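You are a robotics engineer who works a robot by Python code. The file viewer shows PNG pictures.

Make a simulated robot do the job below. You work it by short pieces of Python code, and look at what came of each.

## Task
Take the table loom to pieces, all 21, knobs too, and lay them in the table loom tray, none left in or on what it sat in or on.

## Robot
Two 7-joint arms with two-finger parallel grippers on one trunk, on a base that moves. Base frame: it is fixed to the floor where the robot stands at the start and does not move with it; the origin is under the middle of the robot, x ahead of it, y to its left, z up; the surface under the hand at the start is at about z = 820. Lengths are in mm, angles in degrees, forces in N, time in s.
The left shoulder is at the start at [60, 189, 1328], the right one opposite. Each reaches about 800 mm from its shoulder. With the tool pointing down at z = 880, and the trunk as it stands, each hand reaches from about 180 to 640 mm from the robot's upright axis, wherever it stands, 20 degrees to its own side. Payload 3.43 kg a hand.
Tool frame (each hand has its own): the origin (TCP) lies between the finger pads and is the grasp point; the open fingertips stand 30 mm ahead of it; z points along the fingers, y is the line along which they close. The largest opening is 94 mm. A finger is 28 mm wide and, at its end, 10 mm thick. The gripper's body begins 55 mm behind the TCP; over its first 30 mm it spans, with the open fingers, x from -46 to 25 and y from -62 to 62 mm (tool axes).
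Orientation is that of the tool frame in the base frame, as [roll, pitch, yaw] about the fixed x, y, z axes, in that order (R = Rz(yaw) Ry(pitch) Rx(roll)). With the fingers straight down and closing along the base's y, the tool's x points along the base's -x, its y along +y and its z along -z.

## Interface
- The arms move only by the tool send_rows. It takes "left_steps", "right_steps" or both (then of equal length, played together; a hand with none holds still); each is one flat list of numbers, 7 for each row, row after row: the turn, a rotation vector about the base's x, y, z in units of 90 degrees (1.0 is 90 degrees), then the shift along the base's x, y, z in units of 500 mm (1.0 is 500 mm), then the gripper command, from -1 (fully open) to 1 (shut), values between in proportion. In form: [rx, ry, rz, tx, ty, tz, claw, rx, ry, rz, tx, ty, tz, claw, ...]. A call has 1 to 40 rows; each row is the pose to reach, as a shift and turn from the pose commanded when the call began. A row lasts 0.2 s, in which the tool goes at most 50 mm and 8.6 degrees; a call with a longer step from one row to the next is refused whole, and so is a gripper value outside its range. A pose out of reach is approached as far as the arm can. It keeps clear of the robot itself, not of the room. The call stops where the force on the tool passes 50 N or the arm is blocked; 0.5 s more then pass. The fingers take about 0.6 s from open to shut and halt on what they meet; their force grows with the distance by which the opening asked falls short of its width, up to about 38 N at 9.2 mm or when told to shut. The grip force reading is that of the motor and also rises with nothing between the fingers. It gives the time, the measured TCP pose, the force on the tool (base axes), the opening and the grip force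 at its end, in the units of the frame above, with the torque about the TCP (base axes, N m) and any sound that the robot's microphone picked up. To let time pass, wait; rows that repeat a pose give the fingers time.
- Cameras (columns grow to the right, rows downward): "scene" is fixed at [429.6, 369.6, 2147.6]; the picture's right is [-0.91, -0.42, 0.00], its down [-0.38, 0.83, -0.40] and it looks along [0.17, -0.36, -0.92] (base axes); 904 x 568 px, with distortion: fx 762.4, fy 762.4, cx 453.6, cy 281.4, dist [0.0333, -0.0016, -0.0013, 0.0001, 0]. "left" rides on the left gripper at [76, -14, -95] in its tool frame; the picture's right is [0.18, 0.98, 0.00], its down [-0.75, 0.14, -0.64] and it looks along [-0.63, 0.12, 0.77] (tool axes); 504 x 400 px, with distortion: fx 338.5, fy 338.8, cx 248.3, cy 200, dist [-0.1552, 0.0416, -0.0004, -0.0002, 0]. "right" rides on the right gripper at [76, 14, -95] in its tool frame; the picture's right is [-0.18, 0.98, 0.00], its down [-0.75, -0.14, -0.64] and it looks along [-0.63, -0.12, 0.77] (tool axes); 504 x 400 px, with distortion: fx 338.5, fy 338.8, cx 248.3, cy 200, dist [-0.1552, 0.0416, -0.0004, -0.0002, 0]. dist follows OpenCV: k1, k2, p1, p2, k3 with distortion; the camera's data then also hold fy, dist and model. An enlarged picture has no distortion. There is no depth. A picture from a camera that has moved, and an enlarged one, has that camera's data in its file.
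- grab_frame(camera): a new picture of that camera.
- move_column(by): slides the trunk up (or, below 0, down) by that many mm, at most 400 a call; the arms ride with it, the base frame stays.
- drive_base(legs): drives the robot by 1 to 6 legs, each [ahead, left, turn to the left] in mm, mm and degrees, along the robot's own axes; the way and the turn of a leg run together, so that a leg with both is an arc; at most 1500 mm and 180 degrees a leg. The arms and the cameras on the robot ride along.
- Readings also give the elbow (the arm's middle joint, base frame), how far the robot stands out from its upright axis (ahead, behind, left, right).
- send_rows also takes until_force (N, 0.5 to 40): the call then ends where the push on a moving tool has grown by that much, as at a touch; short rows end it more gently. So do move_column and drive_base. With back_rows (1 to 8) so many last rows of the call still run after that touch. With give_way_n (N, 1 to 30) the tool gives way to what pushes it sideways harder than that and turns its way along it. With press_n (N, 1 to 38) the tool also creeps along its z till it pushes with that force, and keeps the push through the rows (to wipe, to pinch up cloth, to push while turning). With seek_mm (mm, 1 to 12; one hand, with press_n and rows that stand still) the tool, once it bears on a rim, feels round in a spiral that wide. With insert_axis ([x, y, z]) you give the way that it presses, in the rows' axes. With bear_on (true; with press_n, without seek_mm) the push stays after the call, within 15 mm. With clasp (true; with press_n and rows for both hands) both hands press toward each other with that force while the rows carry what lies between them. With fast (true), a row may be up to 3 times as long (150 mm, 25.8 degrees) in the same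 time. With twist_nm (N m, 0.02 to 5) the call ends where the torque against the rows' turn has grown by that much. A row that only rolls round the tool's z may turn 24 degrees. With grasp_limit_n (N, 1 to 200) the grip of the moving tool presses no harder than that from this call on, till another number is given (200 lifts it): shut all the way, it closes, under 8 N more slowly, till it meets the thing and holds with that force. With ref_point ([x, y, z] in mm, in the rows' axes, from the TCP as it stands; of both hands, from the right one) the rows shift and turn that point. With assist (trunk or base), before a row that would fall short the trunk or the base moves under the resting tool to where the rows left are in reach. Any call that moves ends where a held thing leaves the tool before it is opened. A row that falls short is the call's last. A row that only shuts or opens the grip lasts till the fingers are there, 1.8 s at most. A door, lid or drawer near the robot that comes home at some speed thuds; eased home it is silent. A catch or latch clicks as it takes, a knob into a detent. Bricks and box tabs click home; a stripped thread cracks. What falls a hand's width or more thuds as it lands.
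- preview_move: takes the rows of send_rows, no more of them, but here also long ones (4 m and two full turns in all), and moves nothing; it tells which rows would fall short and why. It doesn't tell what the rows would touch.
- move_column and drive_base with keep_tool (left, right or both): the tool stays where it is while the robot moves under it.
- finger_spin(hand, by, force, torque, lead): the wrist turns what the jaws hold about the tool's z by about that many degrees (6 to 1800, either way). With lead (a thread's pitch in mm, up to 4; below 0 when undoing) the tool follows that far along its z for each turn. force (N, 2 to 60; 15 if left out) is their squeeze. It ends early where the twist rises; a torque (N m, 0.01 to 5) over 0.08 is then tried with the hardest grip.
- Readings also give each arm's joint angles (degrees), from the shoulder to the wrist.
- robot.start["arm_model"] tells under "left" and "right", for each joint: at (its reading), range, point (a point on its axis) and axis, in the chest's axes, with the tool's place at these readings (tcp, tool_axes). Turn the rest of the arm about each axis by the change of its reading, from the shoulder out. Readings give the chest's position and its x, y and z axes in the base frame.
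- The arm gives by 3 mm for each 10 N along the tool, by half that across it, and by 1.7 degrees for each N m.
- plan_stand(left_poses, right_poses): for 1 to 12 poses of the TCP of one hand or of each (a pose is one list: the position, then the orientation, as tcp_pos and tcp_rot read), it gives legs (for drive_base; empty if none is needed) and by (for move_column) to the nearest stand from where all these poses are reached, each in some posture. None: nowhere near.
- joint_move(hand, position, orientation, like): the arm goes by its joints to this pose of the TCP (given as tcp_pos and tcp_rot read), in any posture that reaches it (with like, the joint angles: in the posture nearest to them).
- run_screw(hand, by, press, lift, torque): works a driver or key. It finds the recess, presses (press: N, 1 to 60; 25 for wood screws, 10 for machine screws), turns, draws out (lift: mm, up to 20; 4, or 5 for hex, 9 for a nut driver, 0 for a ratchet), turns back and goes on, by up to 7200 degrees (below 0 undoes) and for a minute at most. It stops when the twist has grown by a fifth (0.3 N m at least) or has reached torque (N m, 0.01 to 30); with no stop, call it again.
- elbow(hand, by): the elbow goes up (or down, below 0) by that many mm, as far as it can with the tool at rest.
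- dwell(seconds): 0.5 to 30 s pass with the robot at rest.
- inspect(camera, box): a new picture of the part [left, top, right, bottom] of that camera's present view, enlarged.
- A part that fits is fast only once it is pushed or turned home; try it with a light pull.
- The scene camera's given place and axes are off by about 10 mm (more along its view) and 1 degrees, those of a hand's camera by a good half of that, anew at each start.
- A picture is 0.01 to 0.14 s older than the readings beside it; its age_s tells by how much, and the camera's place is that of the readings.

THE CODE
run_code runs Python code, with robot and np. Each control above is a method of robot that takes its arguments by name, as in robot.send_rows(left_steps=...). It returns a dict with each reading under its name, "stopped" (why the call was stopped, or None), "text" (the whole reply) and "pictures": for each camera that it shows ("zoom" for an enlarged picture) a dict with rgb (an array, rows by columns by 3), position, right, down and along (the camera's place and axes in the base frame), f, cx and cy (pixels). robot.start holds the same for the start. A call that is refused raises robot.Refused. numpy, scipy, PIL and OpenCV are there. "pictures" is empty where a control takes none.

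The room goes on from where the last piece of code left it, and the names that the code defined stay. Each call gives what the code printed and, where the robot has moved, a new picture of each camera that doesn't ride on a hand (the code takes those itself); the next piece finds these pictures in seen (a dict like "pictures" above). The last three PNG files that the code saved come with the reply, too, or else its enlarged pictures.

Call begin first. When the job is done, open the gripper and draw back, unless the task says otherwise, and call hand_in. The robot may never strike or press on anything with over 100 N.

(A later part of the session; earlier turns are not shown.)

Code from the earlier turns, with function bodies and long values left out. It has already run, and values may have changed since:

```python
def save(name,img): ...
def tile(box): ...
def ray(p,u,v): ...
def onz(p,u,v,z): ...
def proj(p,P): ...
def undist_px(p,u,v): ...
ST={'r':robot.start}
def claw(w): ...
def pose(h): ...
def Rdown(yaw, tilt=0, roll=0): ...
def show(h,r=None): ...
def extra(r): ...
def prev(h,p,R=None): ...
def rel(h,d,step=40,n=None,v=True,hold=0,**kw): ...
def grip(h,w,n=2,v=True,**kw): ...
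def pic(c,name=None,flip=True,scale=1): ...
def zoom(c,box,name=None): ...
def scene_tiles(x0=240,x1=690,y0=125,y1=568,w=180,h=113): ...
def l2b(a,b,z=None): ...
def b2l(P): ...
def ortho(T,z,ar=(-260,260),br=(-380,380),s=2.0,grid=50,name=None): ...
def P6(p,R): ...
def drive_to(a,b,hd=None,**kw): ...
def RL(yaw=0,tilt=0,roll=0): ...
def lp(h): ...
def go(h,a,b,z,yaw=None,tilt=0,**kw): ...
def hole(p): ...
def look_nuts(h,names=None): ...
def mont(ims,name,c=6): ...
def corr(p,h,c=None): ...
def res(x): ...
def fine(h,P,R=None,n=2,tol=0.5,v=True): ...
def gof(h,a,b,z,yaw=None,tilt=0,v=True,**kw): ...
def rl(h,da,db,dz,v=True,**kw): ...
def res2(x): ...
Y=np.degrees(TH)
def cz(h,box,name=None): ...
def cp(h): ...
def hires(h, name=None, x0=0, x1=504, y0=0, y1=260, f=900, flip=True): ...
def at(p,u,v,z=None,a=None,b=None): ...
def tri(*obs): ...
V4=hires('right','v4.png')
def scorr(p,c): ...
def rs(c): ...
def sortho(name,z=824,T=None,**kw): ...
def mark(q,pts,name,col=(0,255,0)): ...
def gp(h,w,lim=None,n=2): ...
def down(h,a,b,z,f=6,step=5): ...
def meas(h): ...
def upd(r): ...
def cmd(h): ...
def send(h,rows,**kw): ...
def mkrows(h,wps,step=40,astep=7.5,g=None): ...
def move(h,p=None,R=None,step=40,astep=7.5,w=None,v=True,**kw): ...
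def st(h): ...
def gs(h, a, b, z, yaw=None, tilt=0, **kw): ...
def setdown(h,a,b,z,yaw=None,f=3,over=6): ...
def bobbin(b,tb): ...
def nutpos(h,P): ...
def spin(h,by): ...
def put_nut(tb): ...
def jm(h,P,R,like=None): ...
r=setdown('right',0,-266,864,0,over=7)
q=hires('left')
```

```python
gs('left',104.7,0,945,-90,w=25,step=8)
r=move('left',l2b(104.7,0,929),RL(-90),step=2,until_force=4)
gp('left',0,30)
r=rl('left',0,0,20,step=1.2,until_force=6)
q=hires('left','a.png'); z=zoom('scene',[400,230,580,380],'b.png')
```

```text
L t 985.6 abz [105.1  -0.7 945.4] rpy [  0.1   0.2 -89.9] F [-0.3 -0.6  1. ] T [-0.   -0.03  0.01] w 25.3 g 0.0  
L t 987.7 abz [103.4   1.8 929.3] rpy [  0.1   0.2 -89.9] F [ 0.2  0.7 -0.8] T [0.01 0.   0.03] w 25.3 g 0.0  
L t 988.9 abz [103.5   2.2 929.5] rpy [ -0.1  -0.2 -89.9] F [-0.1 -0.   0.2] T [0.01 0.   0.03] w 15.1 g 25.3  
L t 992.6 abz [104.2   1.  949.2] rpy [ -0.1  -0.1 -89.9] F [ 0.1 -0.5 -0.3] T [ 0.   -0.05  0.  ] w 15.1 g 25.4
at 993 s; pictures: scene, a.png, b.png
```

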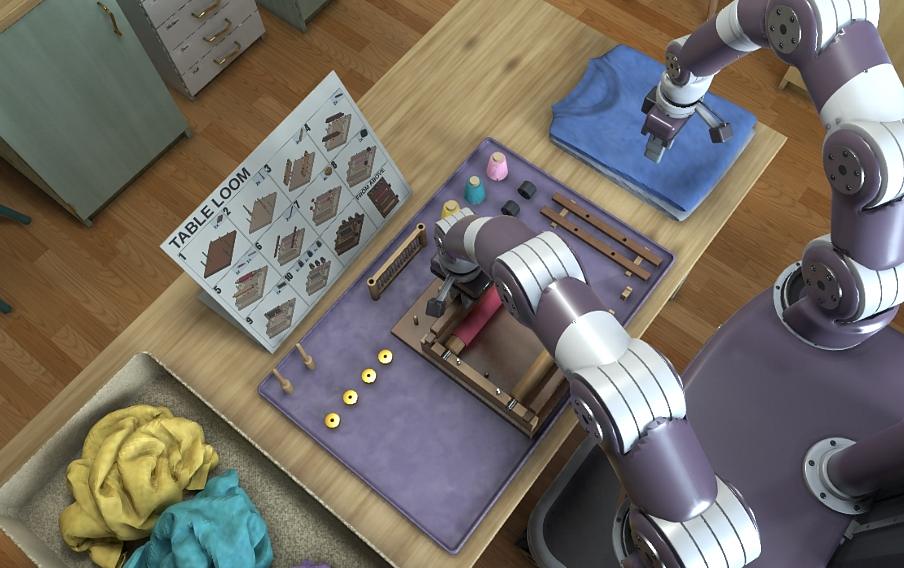

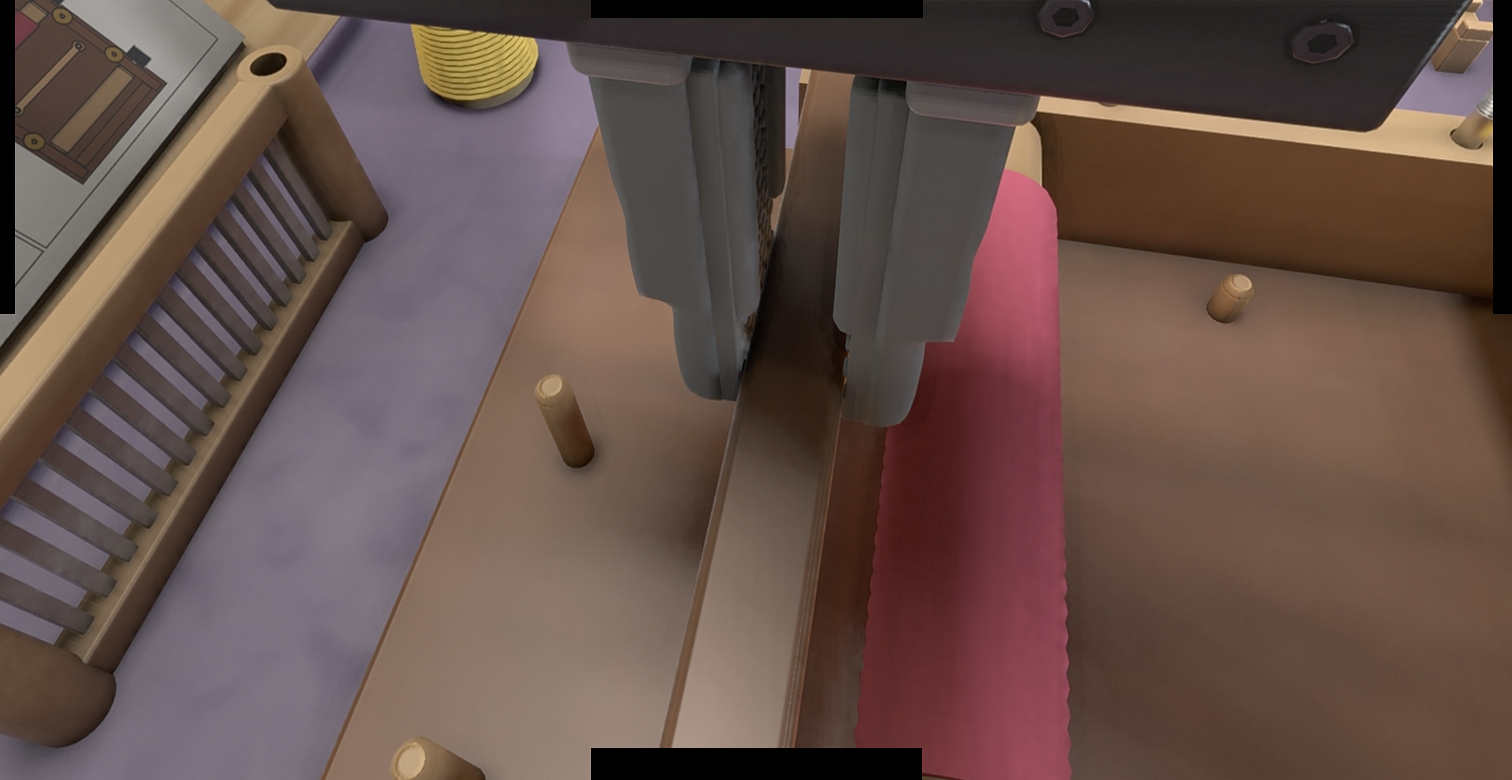

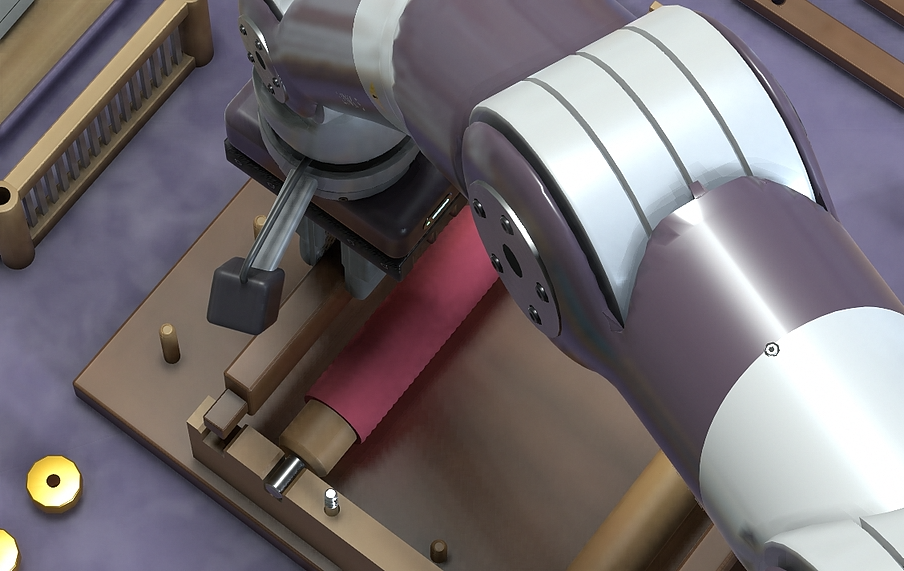

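```python
r=rl('left',0,0,15,step=3,until_force=5); assert not r['stopped']
rl('left',0,0,40,step=12,v=False)
gs('left',20,203,1005,0,step=20,astep=6)
gs('left',10,203,895,0,step=20)
r=move('left',l2b(10,203,862),RL(0),step=1.3,until_force=3); assert r['stopped']
gp('left',28); rl('left',0,0,40,step=8,v=False); rl('left',0,0,70,step=25,v=False)
q=hires('left','a.png')
```

```text
L t 994.1 abz [104.6   1.4 963.6] rpy [ -0.1  -0.1 -89.9] F [-0.3  0.8 -0.4] T [-0.01 -0.01  0.01] w 15.1 g 25.6  
L t 999.0 abz [  19.7  202.5 1005.4] rpy [-0.2  0.  -0.5] F [-0.1  0.4 -0.8] T [ 0.04  0.02 -0.03] w 15.1 g 25.2  
L t 1001.4 abz [  9.1 203.5 897. ] rpy [ 0.2 -0.1  0.1] F [ 0.4 -0.3 -0.4] T [0.01 0.   0.02] w 15.1 g 25.3  
L t 1005.0 abz [ 10.5 204.1 877.2] rpy [ 0.2 -0.1  0.1] F [-0.   0.5 -0.3] T [ 0.01 -0.02  0.01] w 15.1 g 25.1 stopped in row 15 (left hand): the force on the tool changed by as much as was asked; the commanded pose now l 
L t 1005.8 abz [  9.8 203.6 878.9] rpy [ 0.2 -0.   0.1] F [-0.1 -0.1  0.2] T [ 0.04  0.02 -0.01] w 28.0 g 0.0
at 1008 s; pictures: scene, a.png
```

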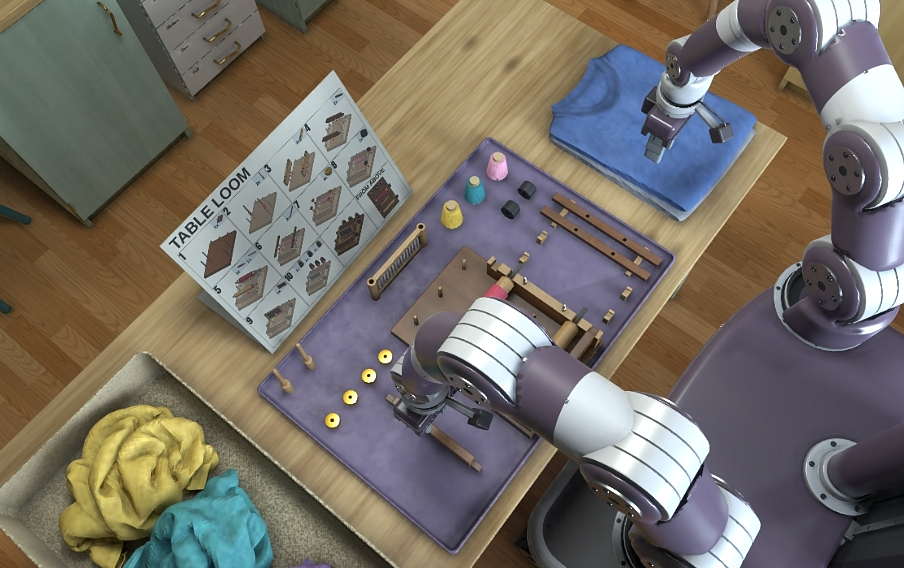

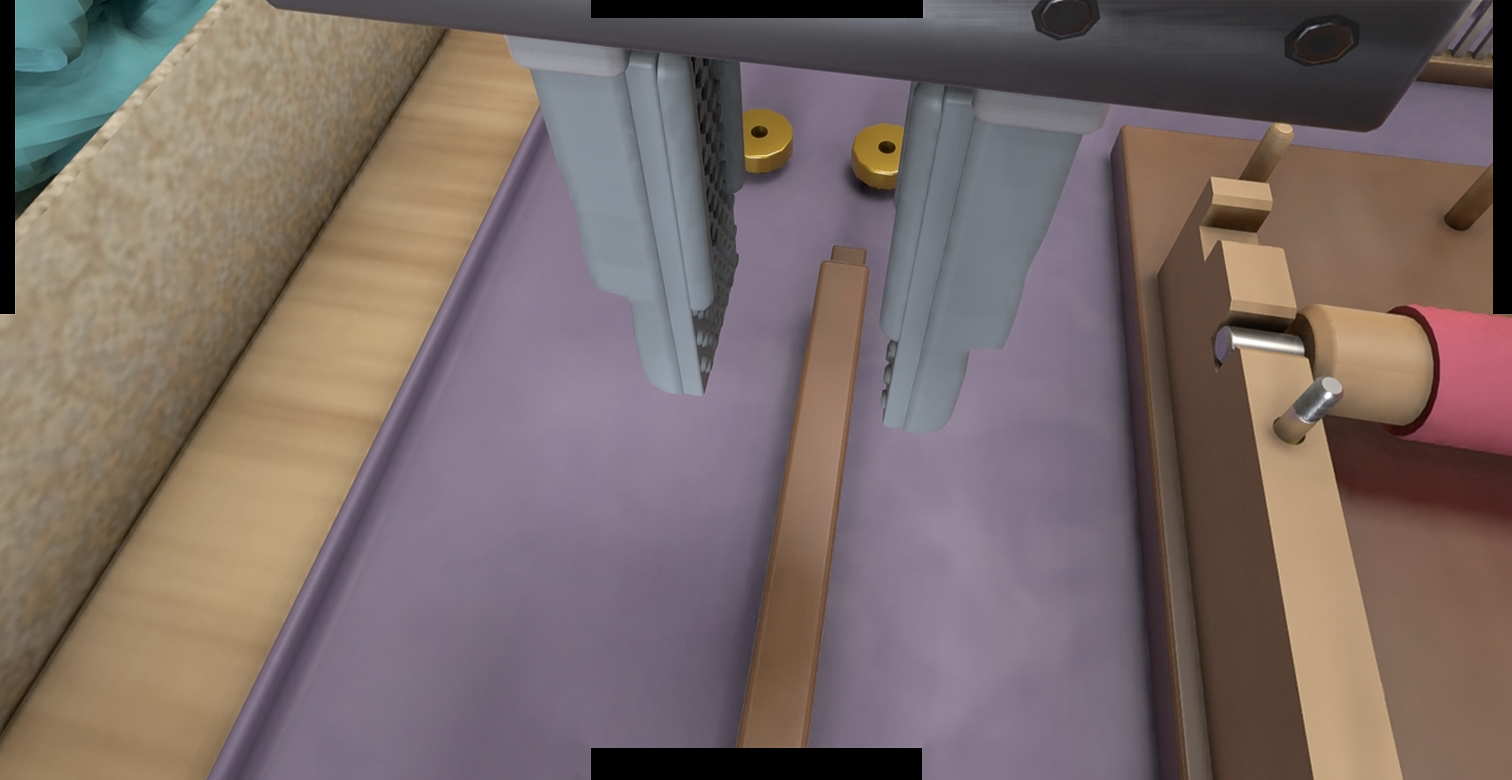

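```python
rl('left',0,0,30,step=25,v=False)
r=drive_to(-462,0,Y)
gs('left',-60,120,1020,-50,w=27,v=False); gs('left',-104,0,1000,-90,v=False); gs('left',-104,0,962,-90,step=15)
q=hires('left'); mark(q,[(-96,0,911),(-112,0,911),(-96,-85,911),(-112,-85,911),(-96,40,911),(-112,40,911)],'b.png'); print(ST['r']['left_joint angles'])
```

```text
None [97.6, 33.4, -14.2] [-464.8   -3.4]
L t 1015.8 abz [-103.3   -0.2  960.5] rpy [ -0.2   0.1 -89.9] F [ 0.1 -0.3 -0.1] T [ 0.02 -0.01 -0.01] w 26.6 g 0.2  
[-31.9, 38.0, 40.8, 88.9, 0.1, 12.4, -58.2]
at 1016 s; pictures: scene, b.png
```

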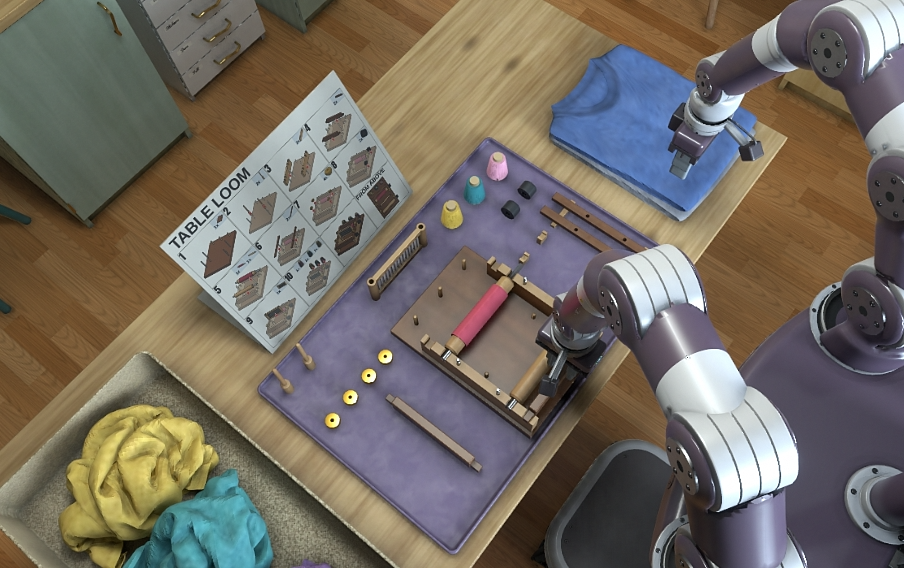

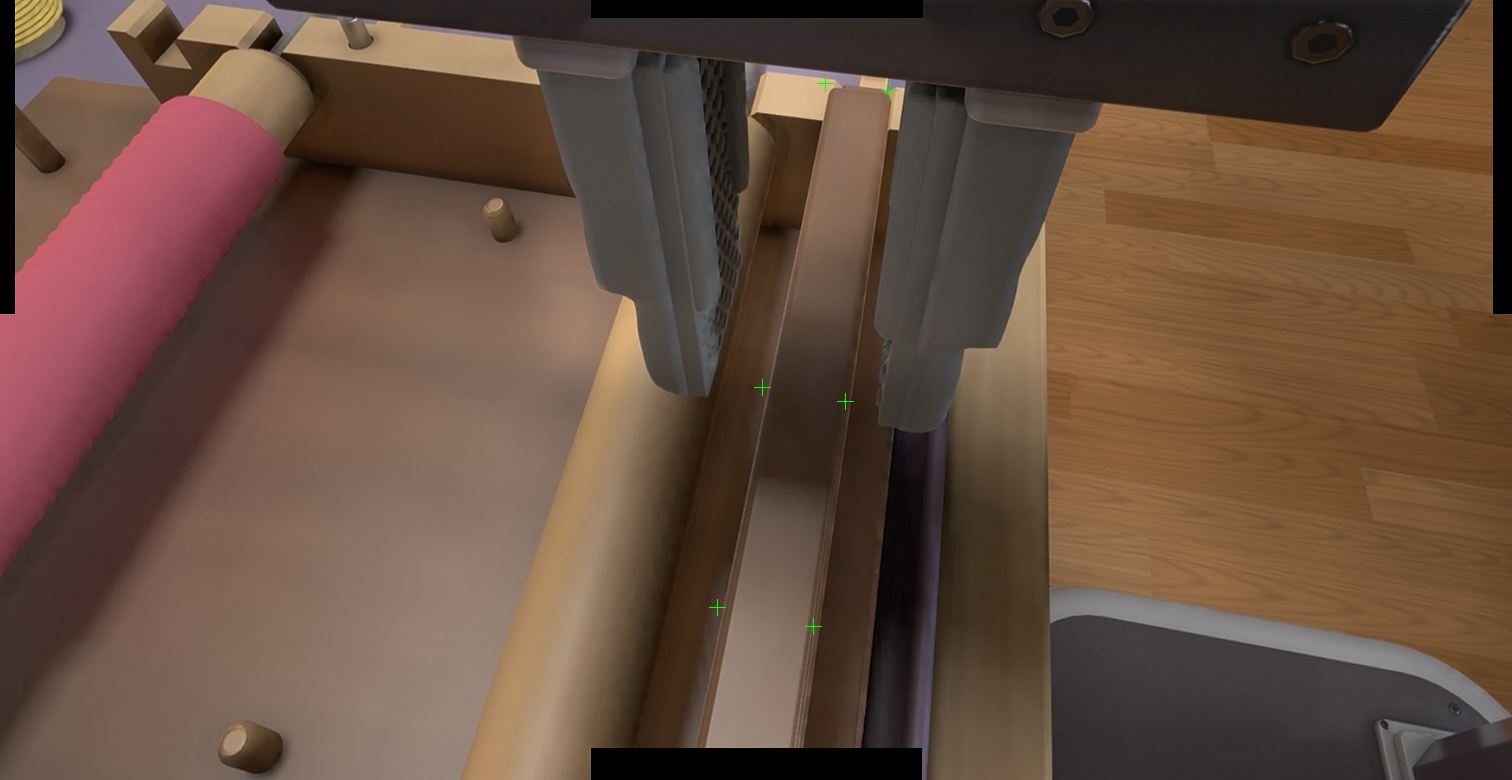

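```python
gs('left',-104.7,0,945,-90,w=25,step=8)
r=move('left',l2b(-104.7,0,928),RL(-90),step=2,until_force=4); assert not r['stopped']
r=gp('left',0,30); assert 13<r['left_gripper_width']<17
r=rl('left',0,0,20,step=1.2,until_force=6); assert not r['stopped']
r=rl('left',0,0,15,step=3,until_force=5); assert not r['stopped']
rl('left',0,0,40,step=12,v=False)
gs('left',10,157,1005,0,step=20,astep=6)
gs('left',10,157,895,0,step=20)
r=move('left',l2b(10,157,866),RL(0),step=1.3,until_force=3); assert r['stopped']
gp('left',27); rl('left',0,0,40,step=8,v=False); rl('left',0,0,80,step=25,v=False)
q=hires('left','a.png')
gs('left',-40,380,1060,0,v=False)
gs('right',0,-200,1040,60,w=54,v=False); gs('right',70,0,1000,90,v=False); gs('right',70,0,965,90,step=15)
q=hires('right'); mark(q,[(70-17,0,885),(70+17,0,885),(70,0,902),(70,95,889)],'b.png'); print(ST['r']['right_joint angles'])
```

```text
L t 1016.9 abz [-106.4    0.2  945.3] rpy [ -0.1   0.  -89.9] F [-0.4 -0.1  1. ] T [-0.01  0.05 -0.01] w 24.8 g 0.2  
L t 1019.0 abz [-104.4    0.4  928.6] rpy [ -0.1   0.  -89.9] F [-0.5  0.2  0.2] T [-0.01 -0.   -0.01] w 24.8 g 0.0  
L t 1020.0 abz [-104.2    0.7  928.7] rpy [ -0.   -0.4 -89.9] F [ 0.2 -0.3  1.5] T [-0.04 -0.01  0.04] w 15.2 g 25.8  
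L t 1023.9 abz [-106.    -0.5  947.1] rpy [ -0.1  -0.3 -89.8] F [-0.5  0.5 -0.4] T [0.05 0.   0.01] w 15.2 g 25.6  
L t 1025.4 abz [-105.6    1.1  963. ] rpy [ -0.1  -0.3 -89.9] F [ 0.4 -0.2 -1.2] T [-0.03  0.   -0.01] w 15.2 g 25.0  
L t 1030.3 abz [  10.2  156.4 1005.1] rpy [ 0.5 -0.1 -0. ] F [-0.2  0.4 -1.1] T [0.   0.02 0.  ] w 15.2 g 25.3  
L t 1031.9 abz [  8.2 158.6 894.9] rpy [0.2 0.  0.2] F [ 0.4  0.5 -0.5] T [0.02 0.04 0.04] w 15.2 g 25.3  
L t 1035.5 abz [  9.  156.3 876.8] rpy [ 0.2 -0.   0.2] F [ 0.5 -0.2 -1.1] T [-0.01  0.03  0.02] w 15.2 g 26.1 stopped in row 15 (left hand): the force on the tool changed by as much as was asked; the commanded pose now l 
L t 1036.2 abz [  9.4 157.2 877.9] rpy [0.2 0.  0.2] F [-0.1  0.1 -0.2] T [0.02 0.03 0.04] w 27.2 g 0.1  
R t 1045.7 abz [ 69.3   1.5 965.6] rpy [-0.3  0.1 89.9] F [-0.5 -0.2  0.3] T [-0.03 -0.01  0.03] w 53.9 g 0.1  
[-22.0, 64.0, 19.5, 55.8, -0.1, 40.3, -67.8]
at 1046 s; pictures: scene, a.png, b.png
```

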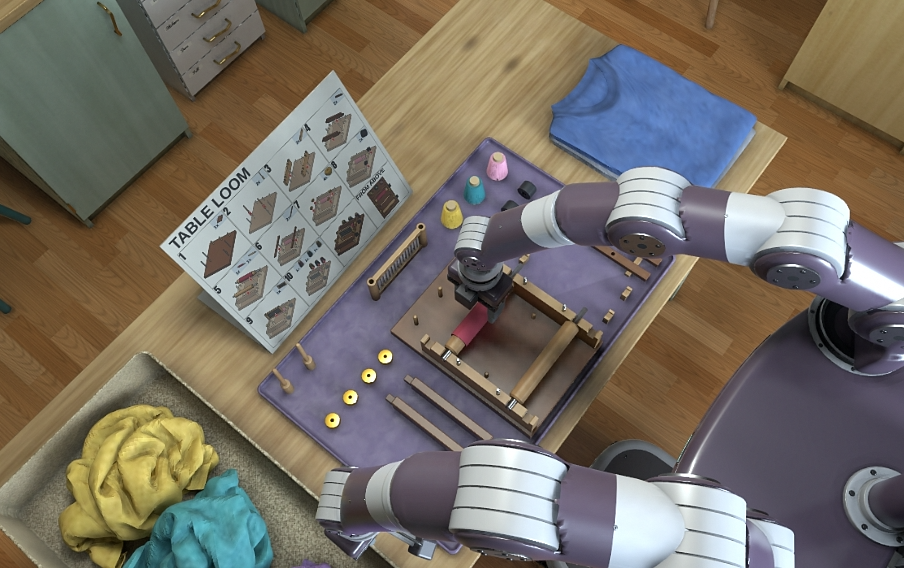

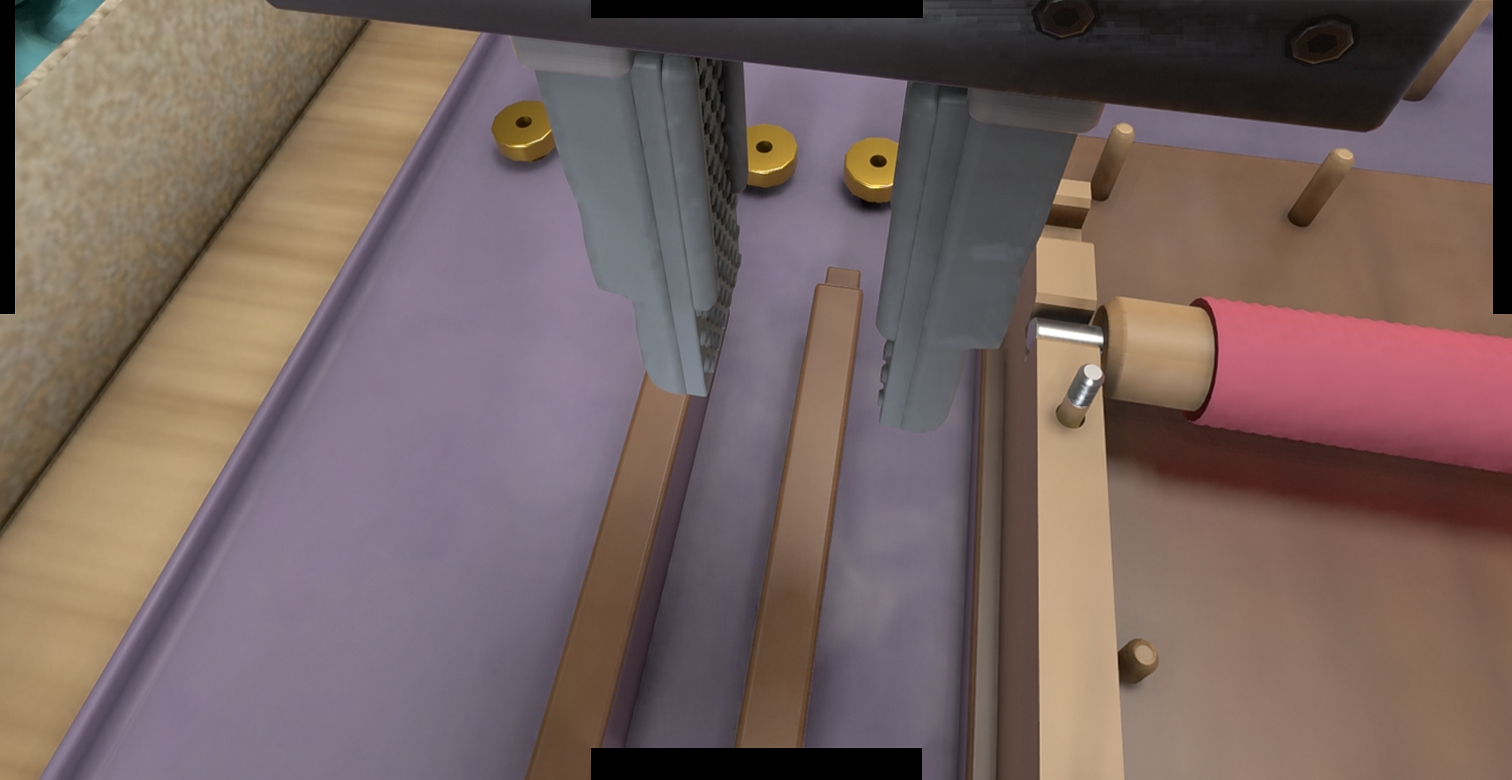

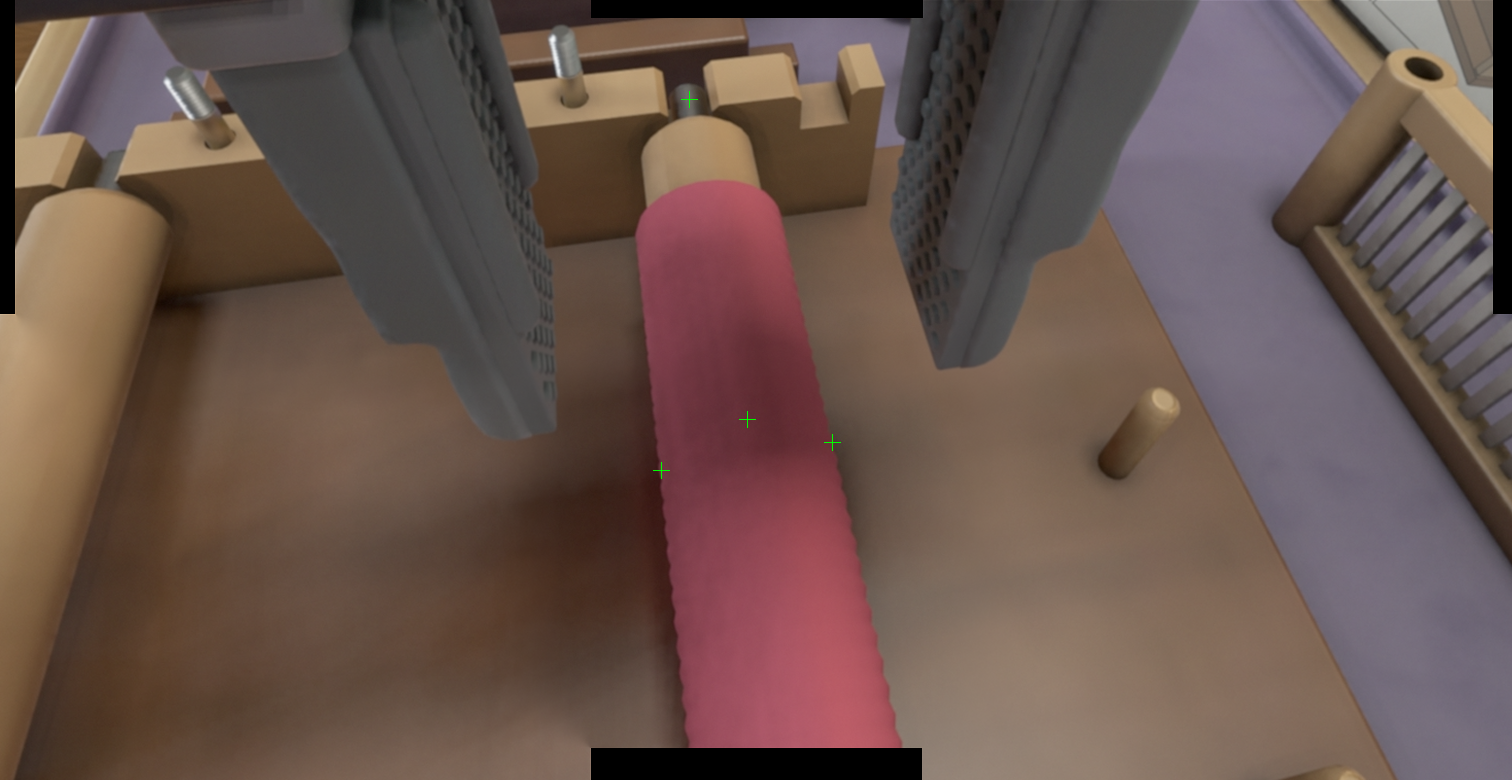

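```python
gs('right',70,-60,1000,60,w=94,v=False); gs('right',70,-190,930,0,step=25)
C1=hires('right','a.png')
gs('right',-115,-190,930,0,step=25)
C2=hires('right','b.png')
```

```text
R t 1049.1 abz [  69.7 -190.1  930.5] rpy [-0.1  0.1 -0.1] F [-0.5  0.4 -0.4] T [ 0.01 -0.01  0.  ] w 94.3 g 0.1  
R t 1051.2 abz [-114.1 -190.6  930.2] rpy [-0.  0. -0.] F [ 0.6  0.5 -0.1] T [-0.04 -0.01  0.02] w 94.3 g 0.1
at 1051 s; pictures: scene, a.png, b.png
```

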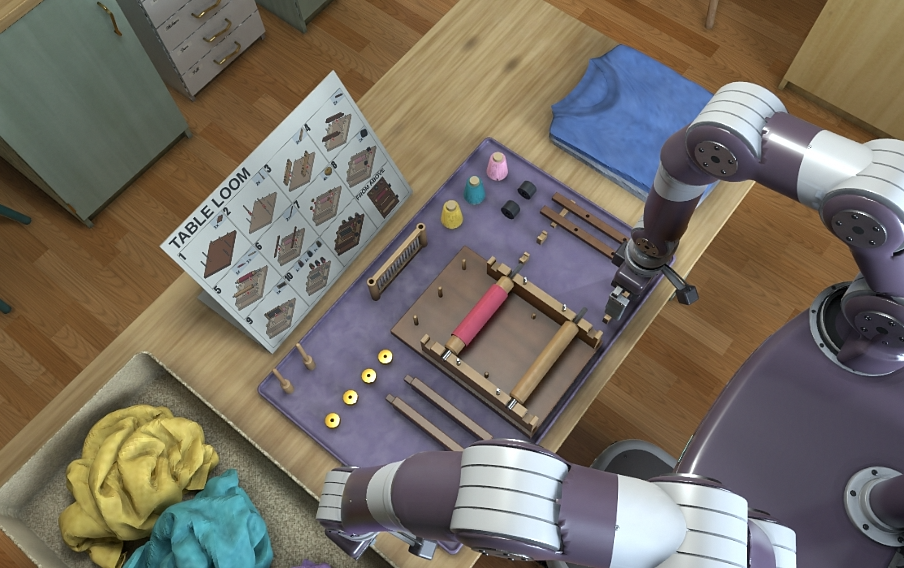

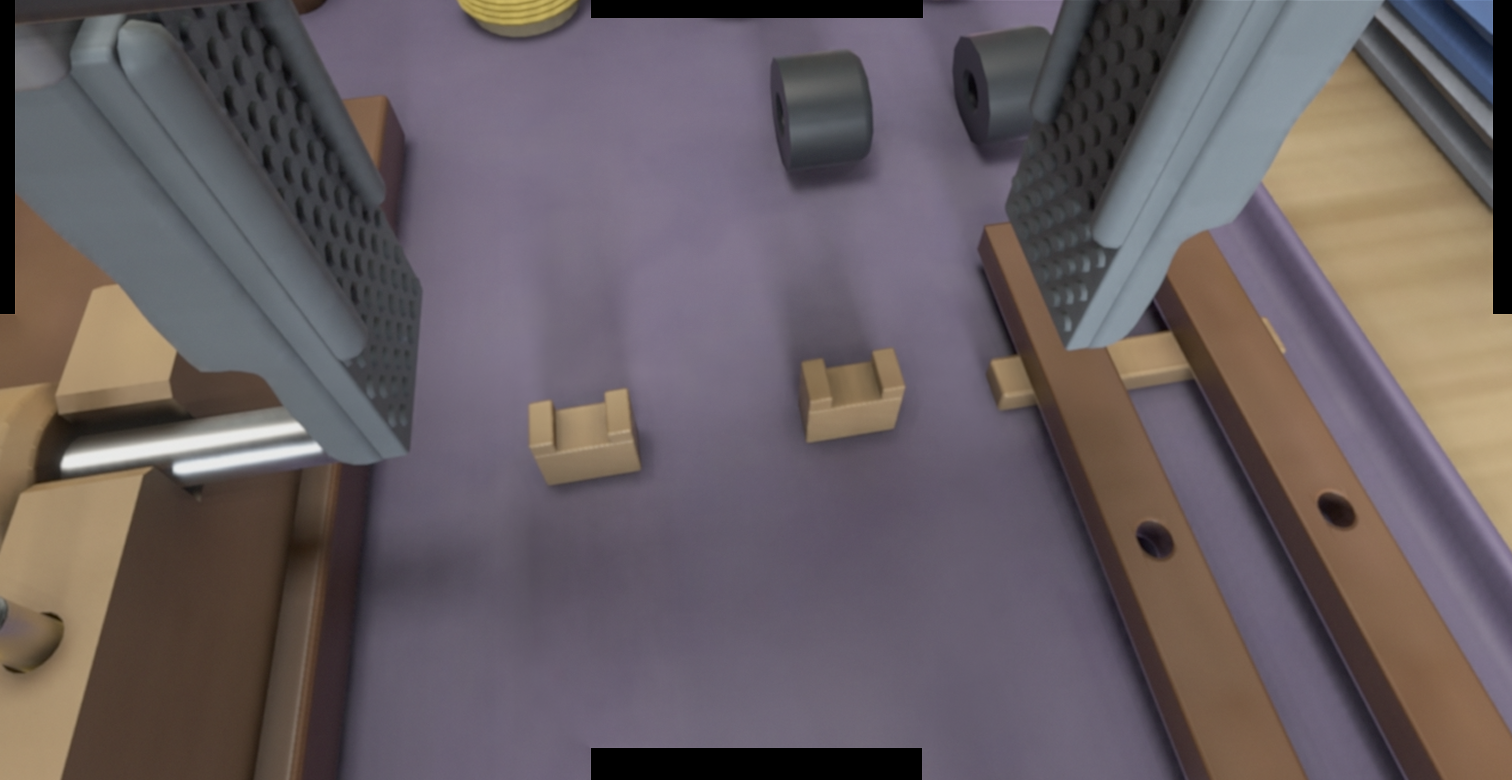

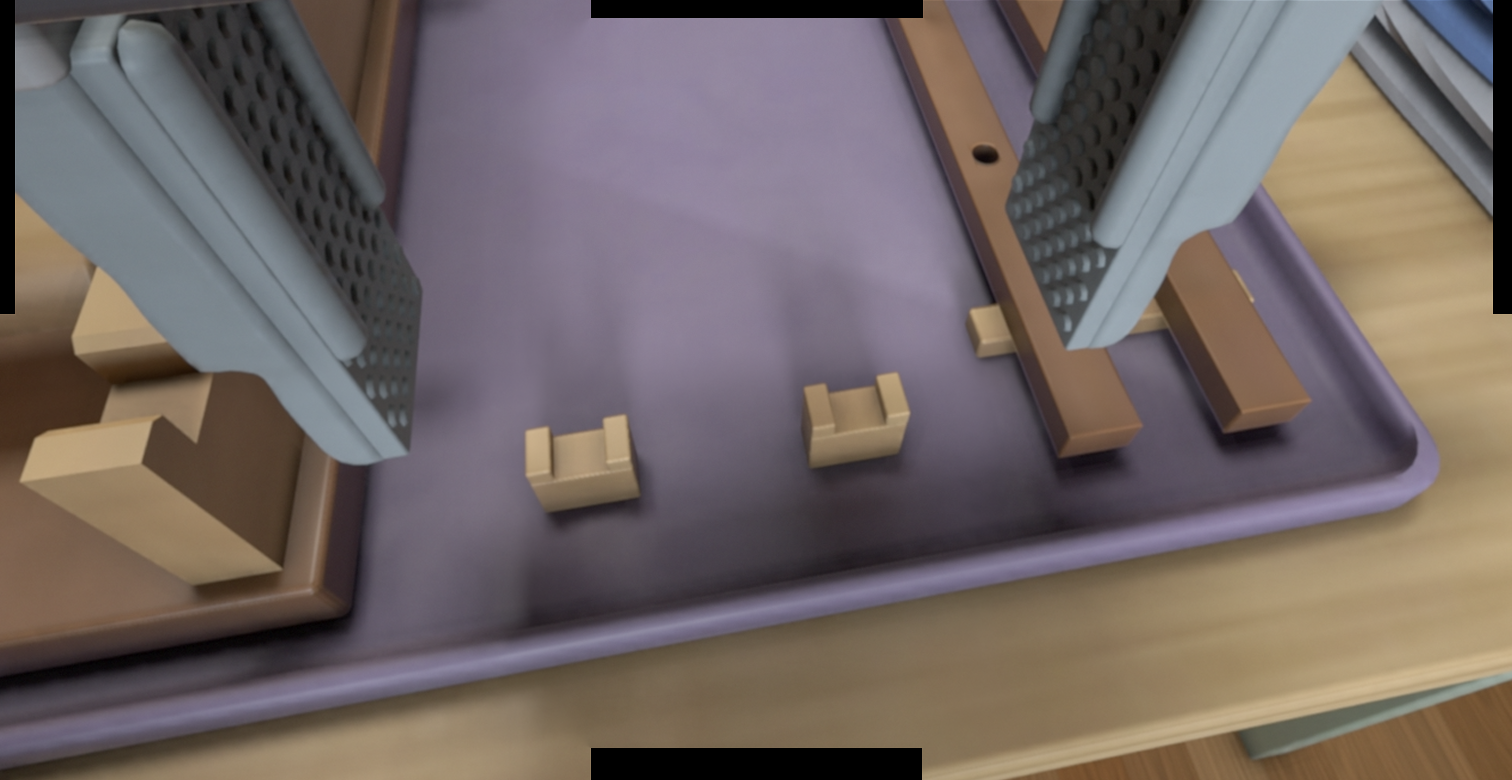

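```python
print(tri((C1,541,422),(V4,1042,479)),tri((C1,618,410),(V4,1071,522)),tri((C1,816,379),(V4,1158,671)),tri((C1,888,368),(V4,1205,746)))
print(tri((C2,538,450),(V4,317,607)),tri((C2,617,438),(V4,297,665)))
for C,pts in ((C1,[(553,421),(607,412),(827,377),(877,369)]),(C2,[(550,448),(605,440),(830,403),(881,394)])):
    print([at(C,*p,z=847) for p in pts])
gs('right',-60,-190,1000,0,w=52,v=False); gs('right',70,-3,1000,-90,v=False); gs('right',70,-3,945,-90,step=15)
r=move('right',l2b(70,-3,903),RL(-90),step=4,until_force=5); assert not r['stopped']
r=gp('right',0,30)
r=rl('right',0,0,20,step=1.5,until_force=6)
q=hires('right','a.png')
```

```text
(array([  83.6, -151.1,  846.3]), [1.0, 1.0]) (array([  84. , -166.8,  846.5]), [0.6, 0.6]) (array([  83.7, -208.4,  846.6]), [0.9, 0.9]) (array([  84.3, -224.3,  845.7]), [0.7, 0.7])
(array([-105.3, -152.5,  846.8]), [0.1, 0.1]) (array([-105.4, -168.1,  846.8]), [0.0, 0.0])
[array([  84.2, -153.6,  847. ]), array([  84.4, -164.6,  847. ]), array([  84.5, -210.8,  847. ]), array([  84.5, -221.7,  847. ])]
[array([-105.3, -154.8,  847. ]), array([-105.5, -165.7,  847. ]), array([-105.3, -212. ,  847. ]), array([-105.1, -222.9,  847. ])]
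R t 1056.7 abz [ 69.6  -1.3 943.8] rpy [  0.   -0.2 -89.8] F [0.7 0.1 0.3] T [ 0.   -0.01  0.  ] w 51.9 g 0.1  
R t 1059.3 abz [ 69.8  -2.8 903.2] rpy [  0.   -0.2 -89.8] F [-0.6 -0.   0.2] T [-0.02 -0.04 -0.03] w 51.9 g 0.1  
R t 1060.8 abz [ 69.9  -2.6 903.1] rpy [ -0.2  -0.3 -89.8] F [0.1 0.4 0.1] T [ 0.03 -0.01  0.  ] w 33.1 g 29.4  
R t 1064.1 abz [ 70.4  -3.4 923.1] rpy [ -0.2  -0.3 -89.8] F [ 0.1 -0.9 -1.7] T [ 0.   -0.05  0.02] w 33.1 g 29.8
at 1064 s; pictures: scene, a.png
```

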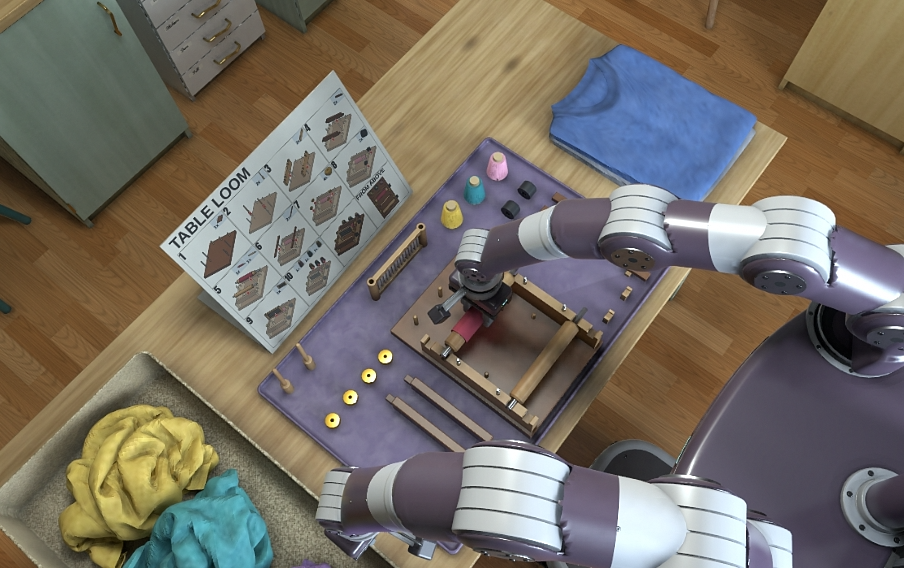

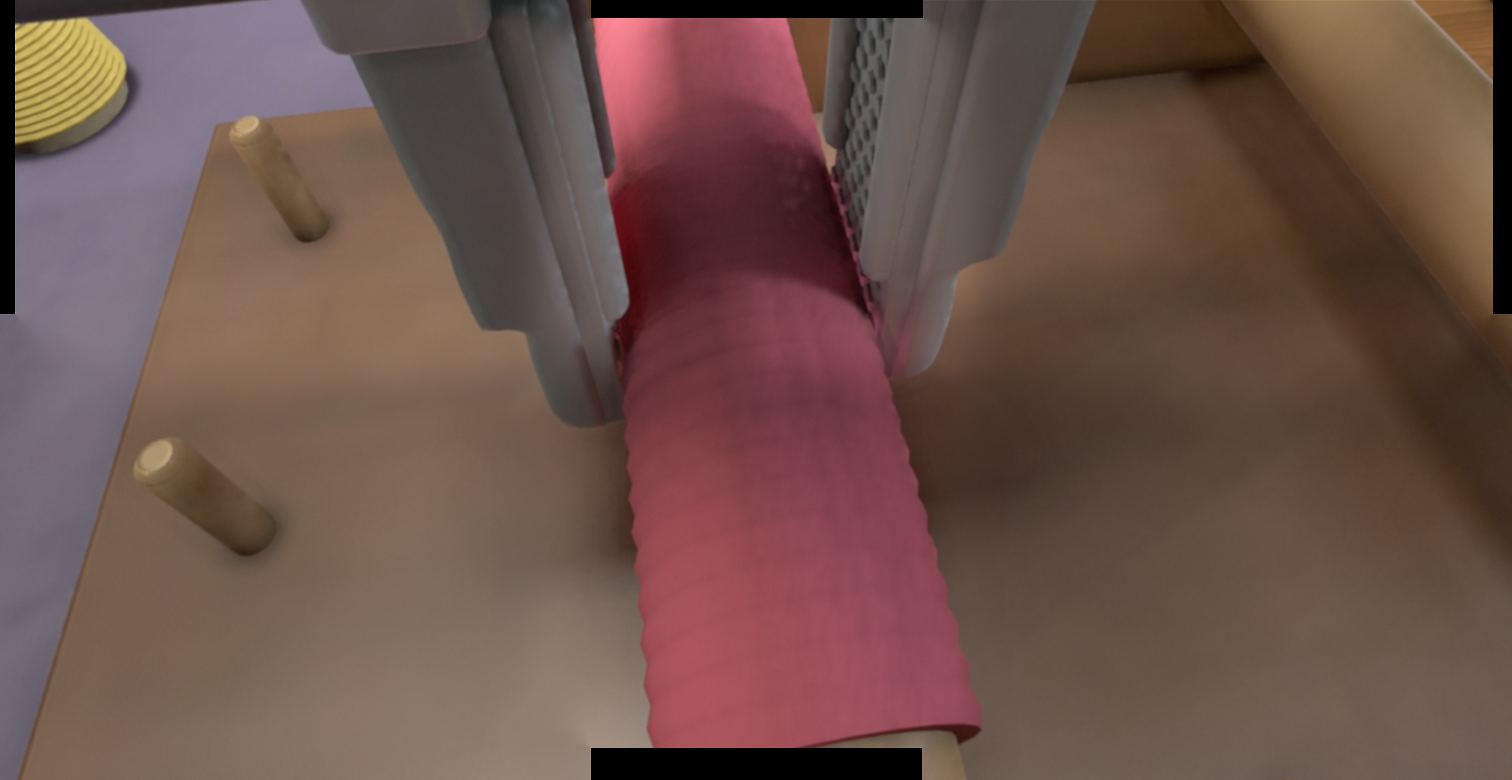

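```python
rl('right',0,0,60,step=12,v=False)
gs('right',-8.5,-216.8,985,0.2,step=20,astep=6)
gs('right',-8.5,-216.8,880,0.2,step=15)
z=zoom('scene',[500,190,680,330],'b.png'); q=hires('right','a.png')
```

```text
R t 1069.2 abz [  -8.9 -217.5  985.9] rpy [0.4 0.3 0.4] F [-0.8  0.3 -0.7] T [ 0.01 -0.03 -0.01] w 33.1 g 29.3  
R t 1071.3 abz [  -8.2 -217.   879.2] rpy [0.2 0.3 0.3] F [-0.1  1.  -0.2] T [ 0.   -0.04  0.04] w 33.1 g 30.0
at 1071 s; pictures: scene, b.png, a.png
```

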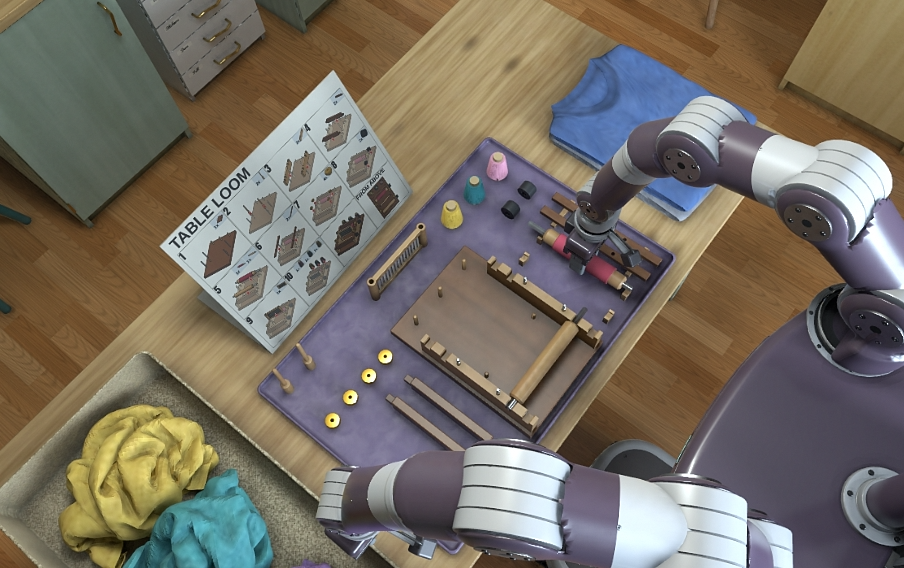

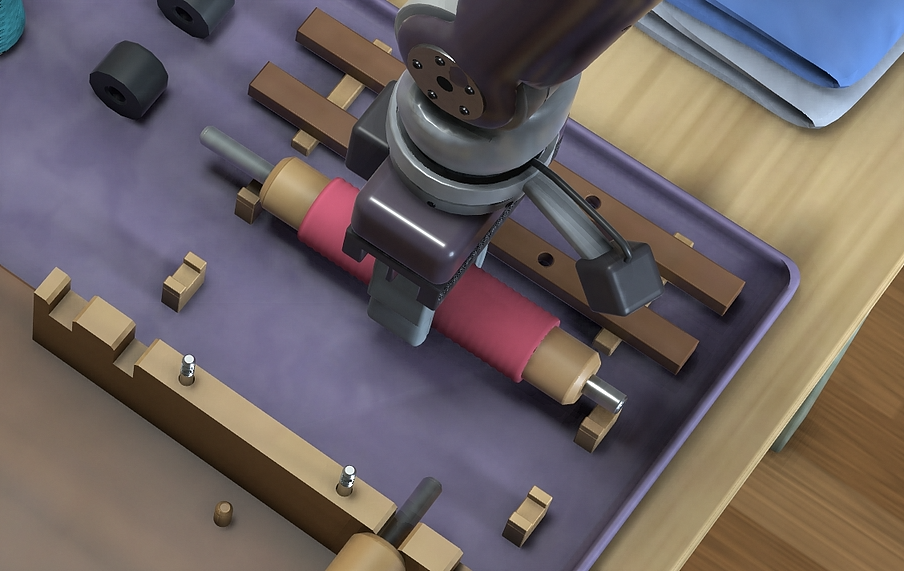

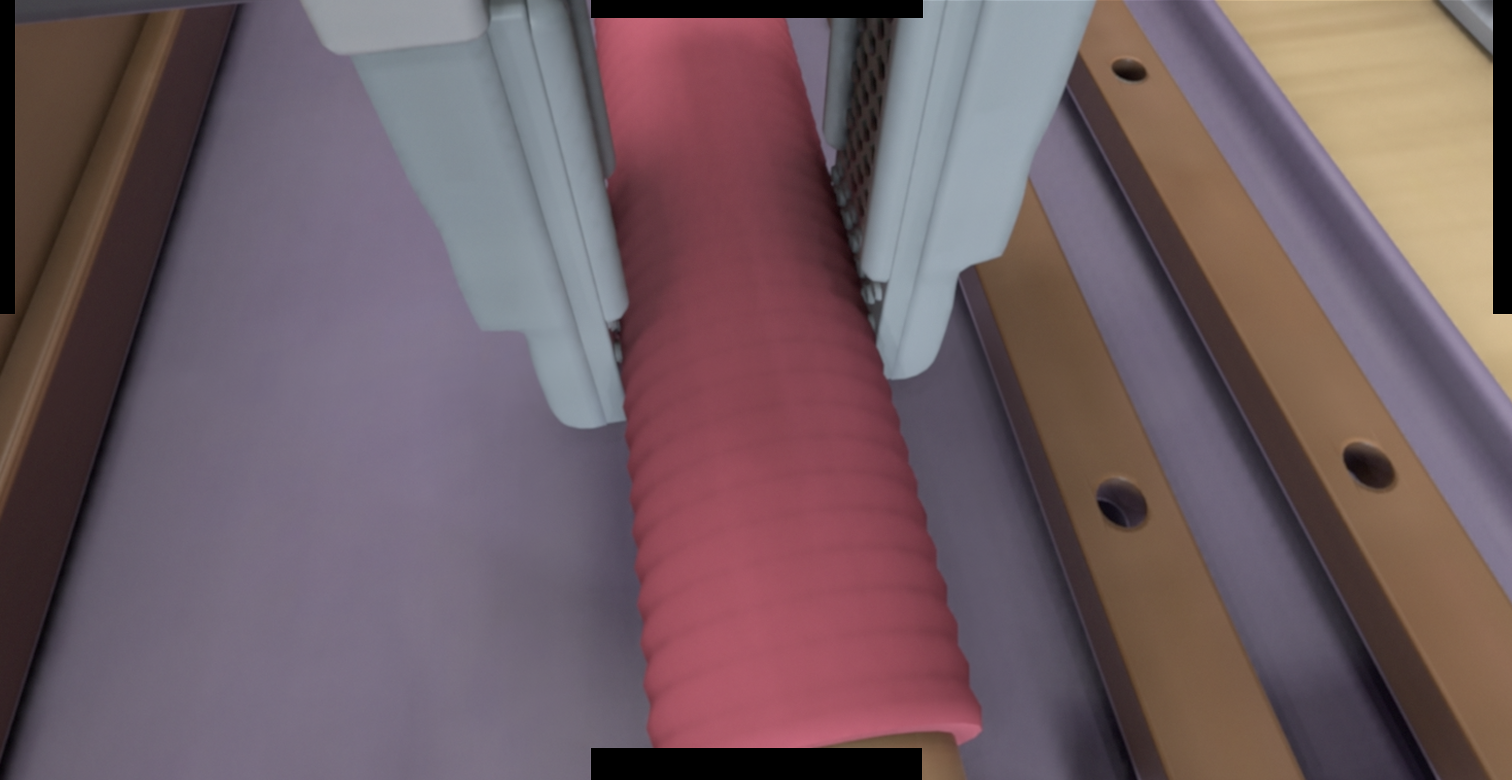

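```python
r=move('right',l2b(-8.8,-216.8,857),RL(0.2),step=1,until_force=4)
z=zoom('scene',[500,190,680,330],'b.png')
```

```text
R t 1075.5 abz [  -8.7 -215.7  864.8] rpy [-0.3 -0.2  0.1] F [-0.3  1.4 -1. ] T [-0.01 -0.03 -0.05] w 33.1 g 29.9 stopped in row 19 (right hand): the force on the tool changed by as much as was asked; the commanded pose now
at 1076 s; pictures: scene, b.png
```

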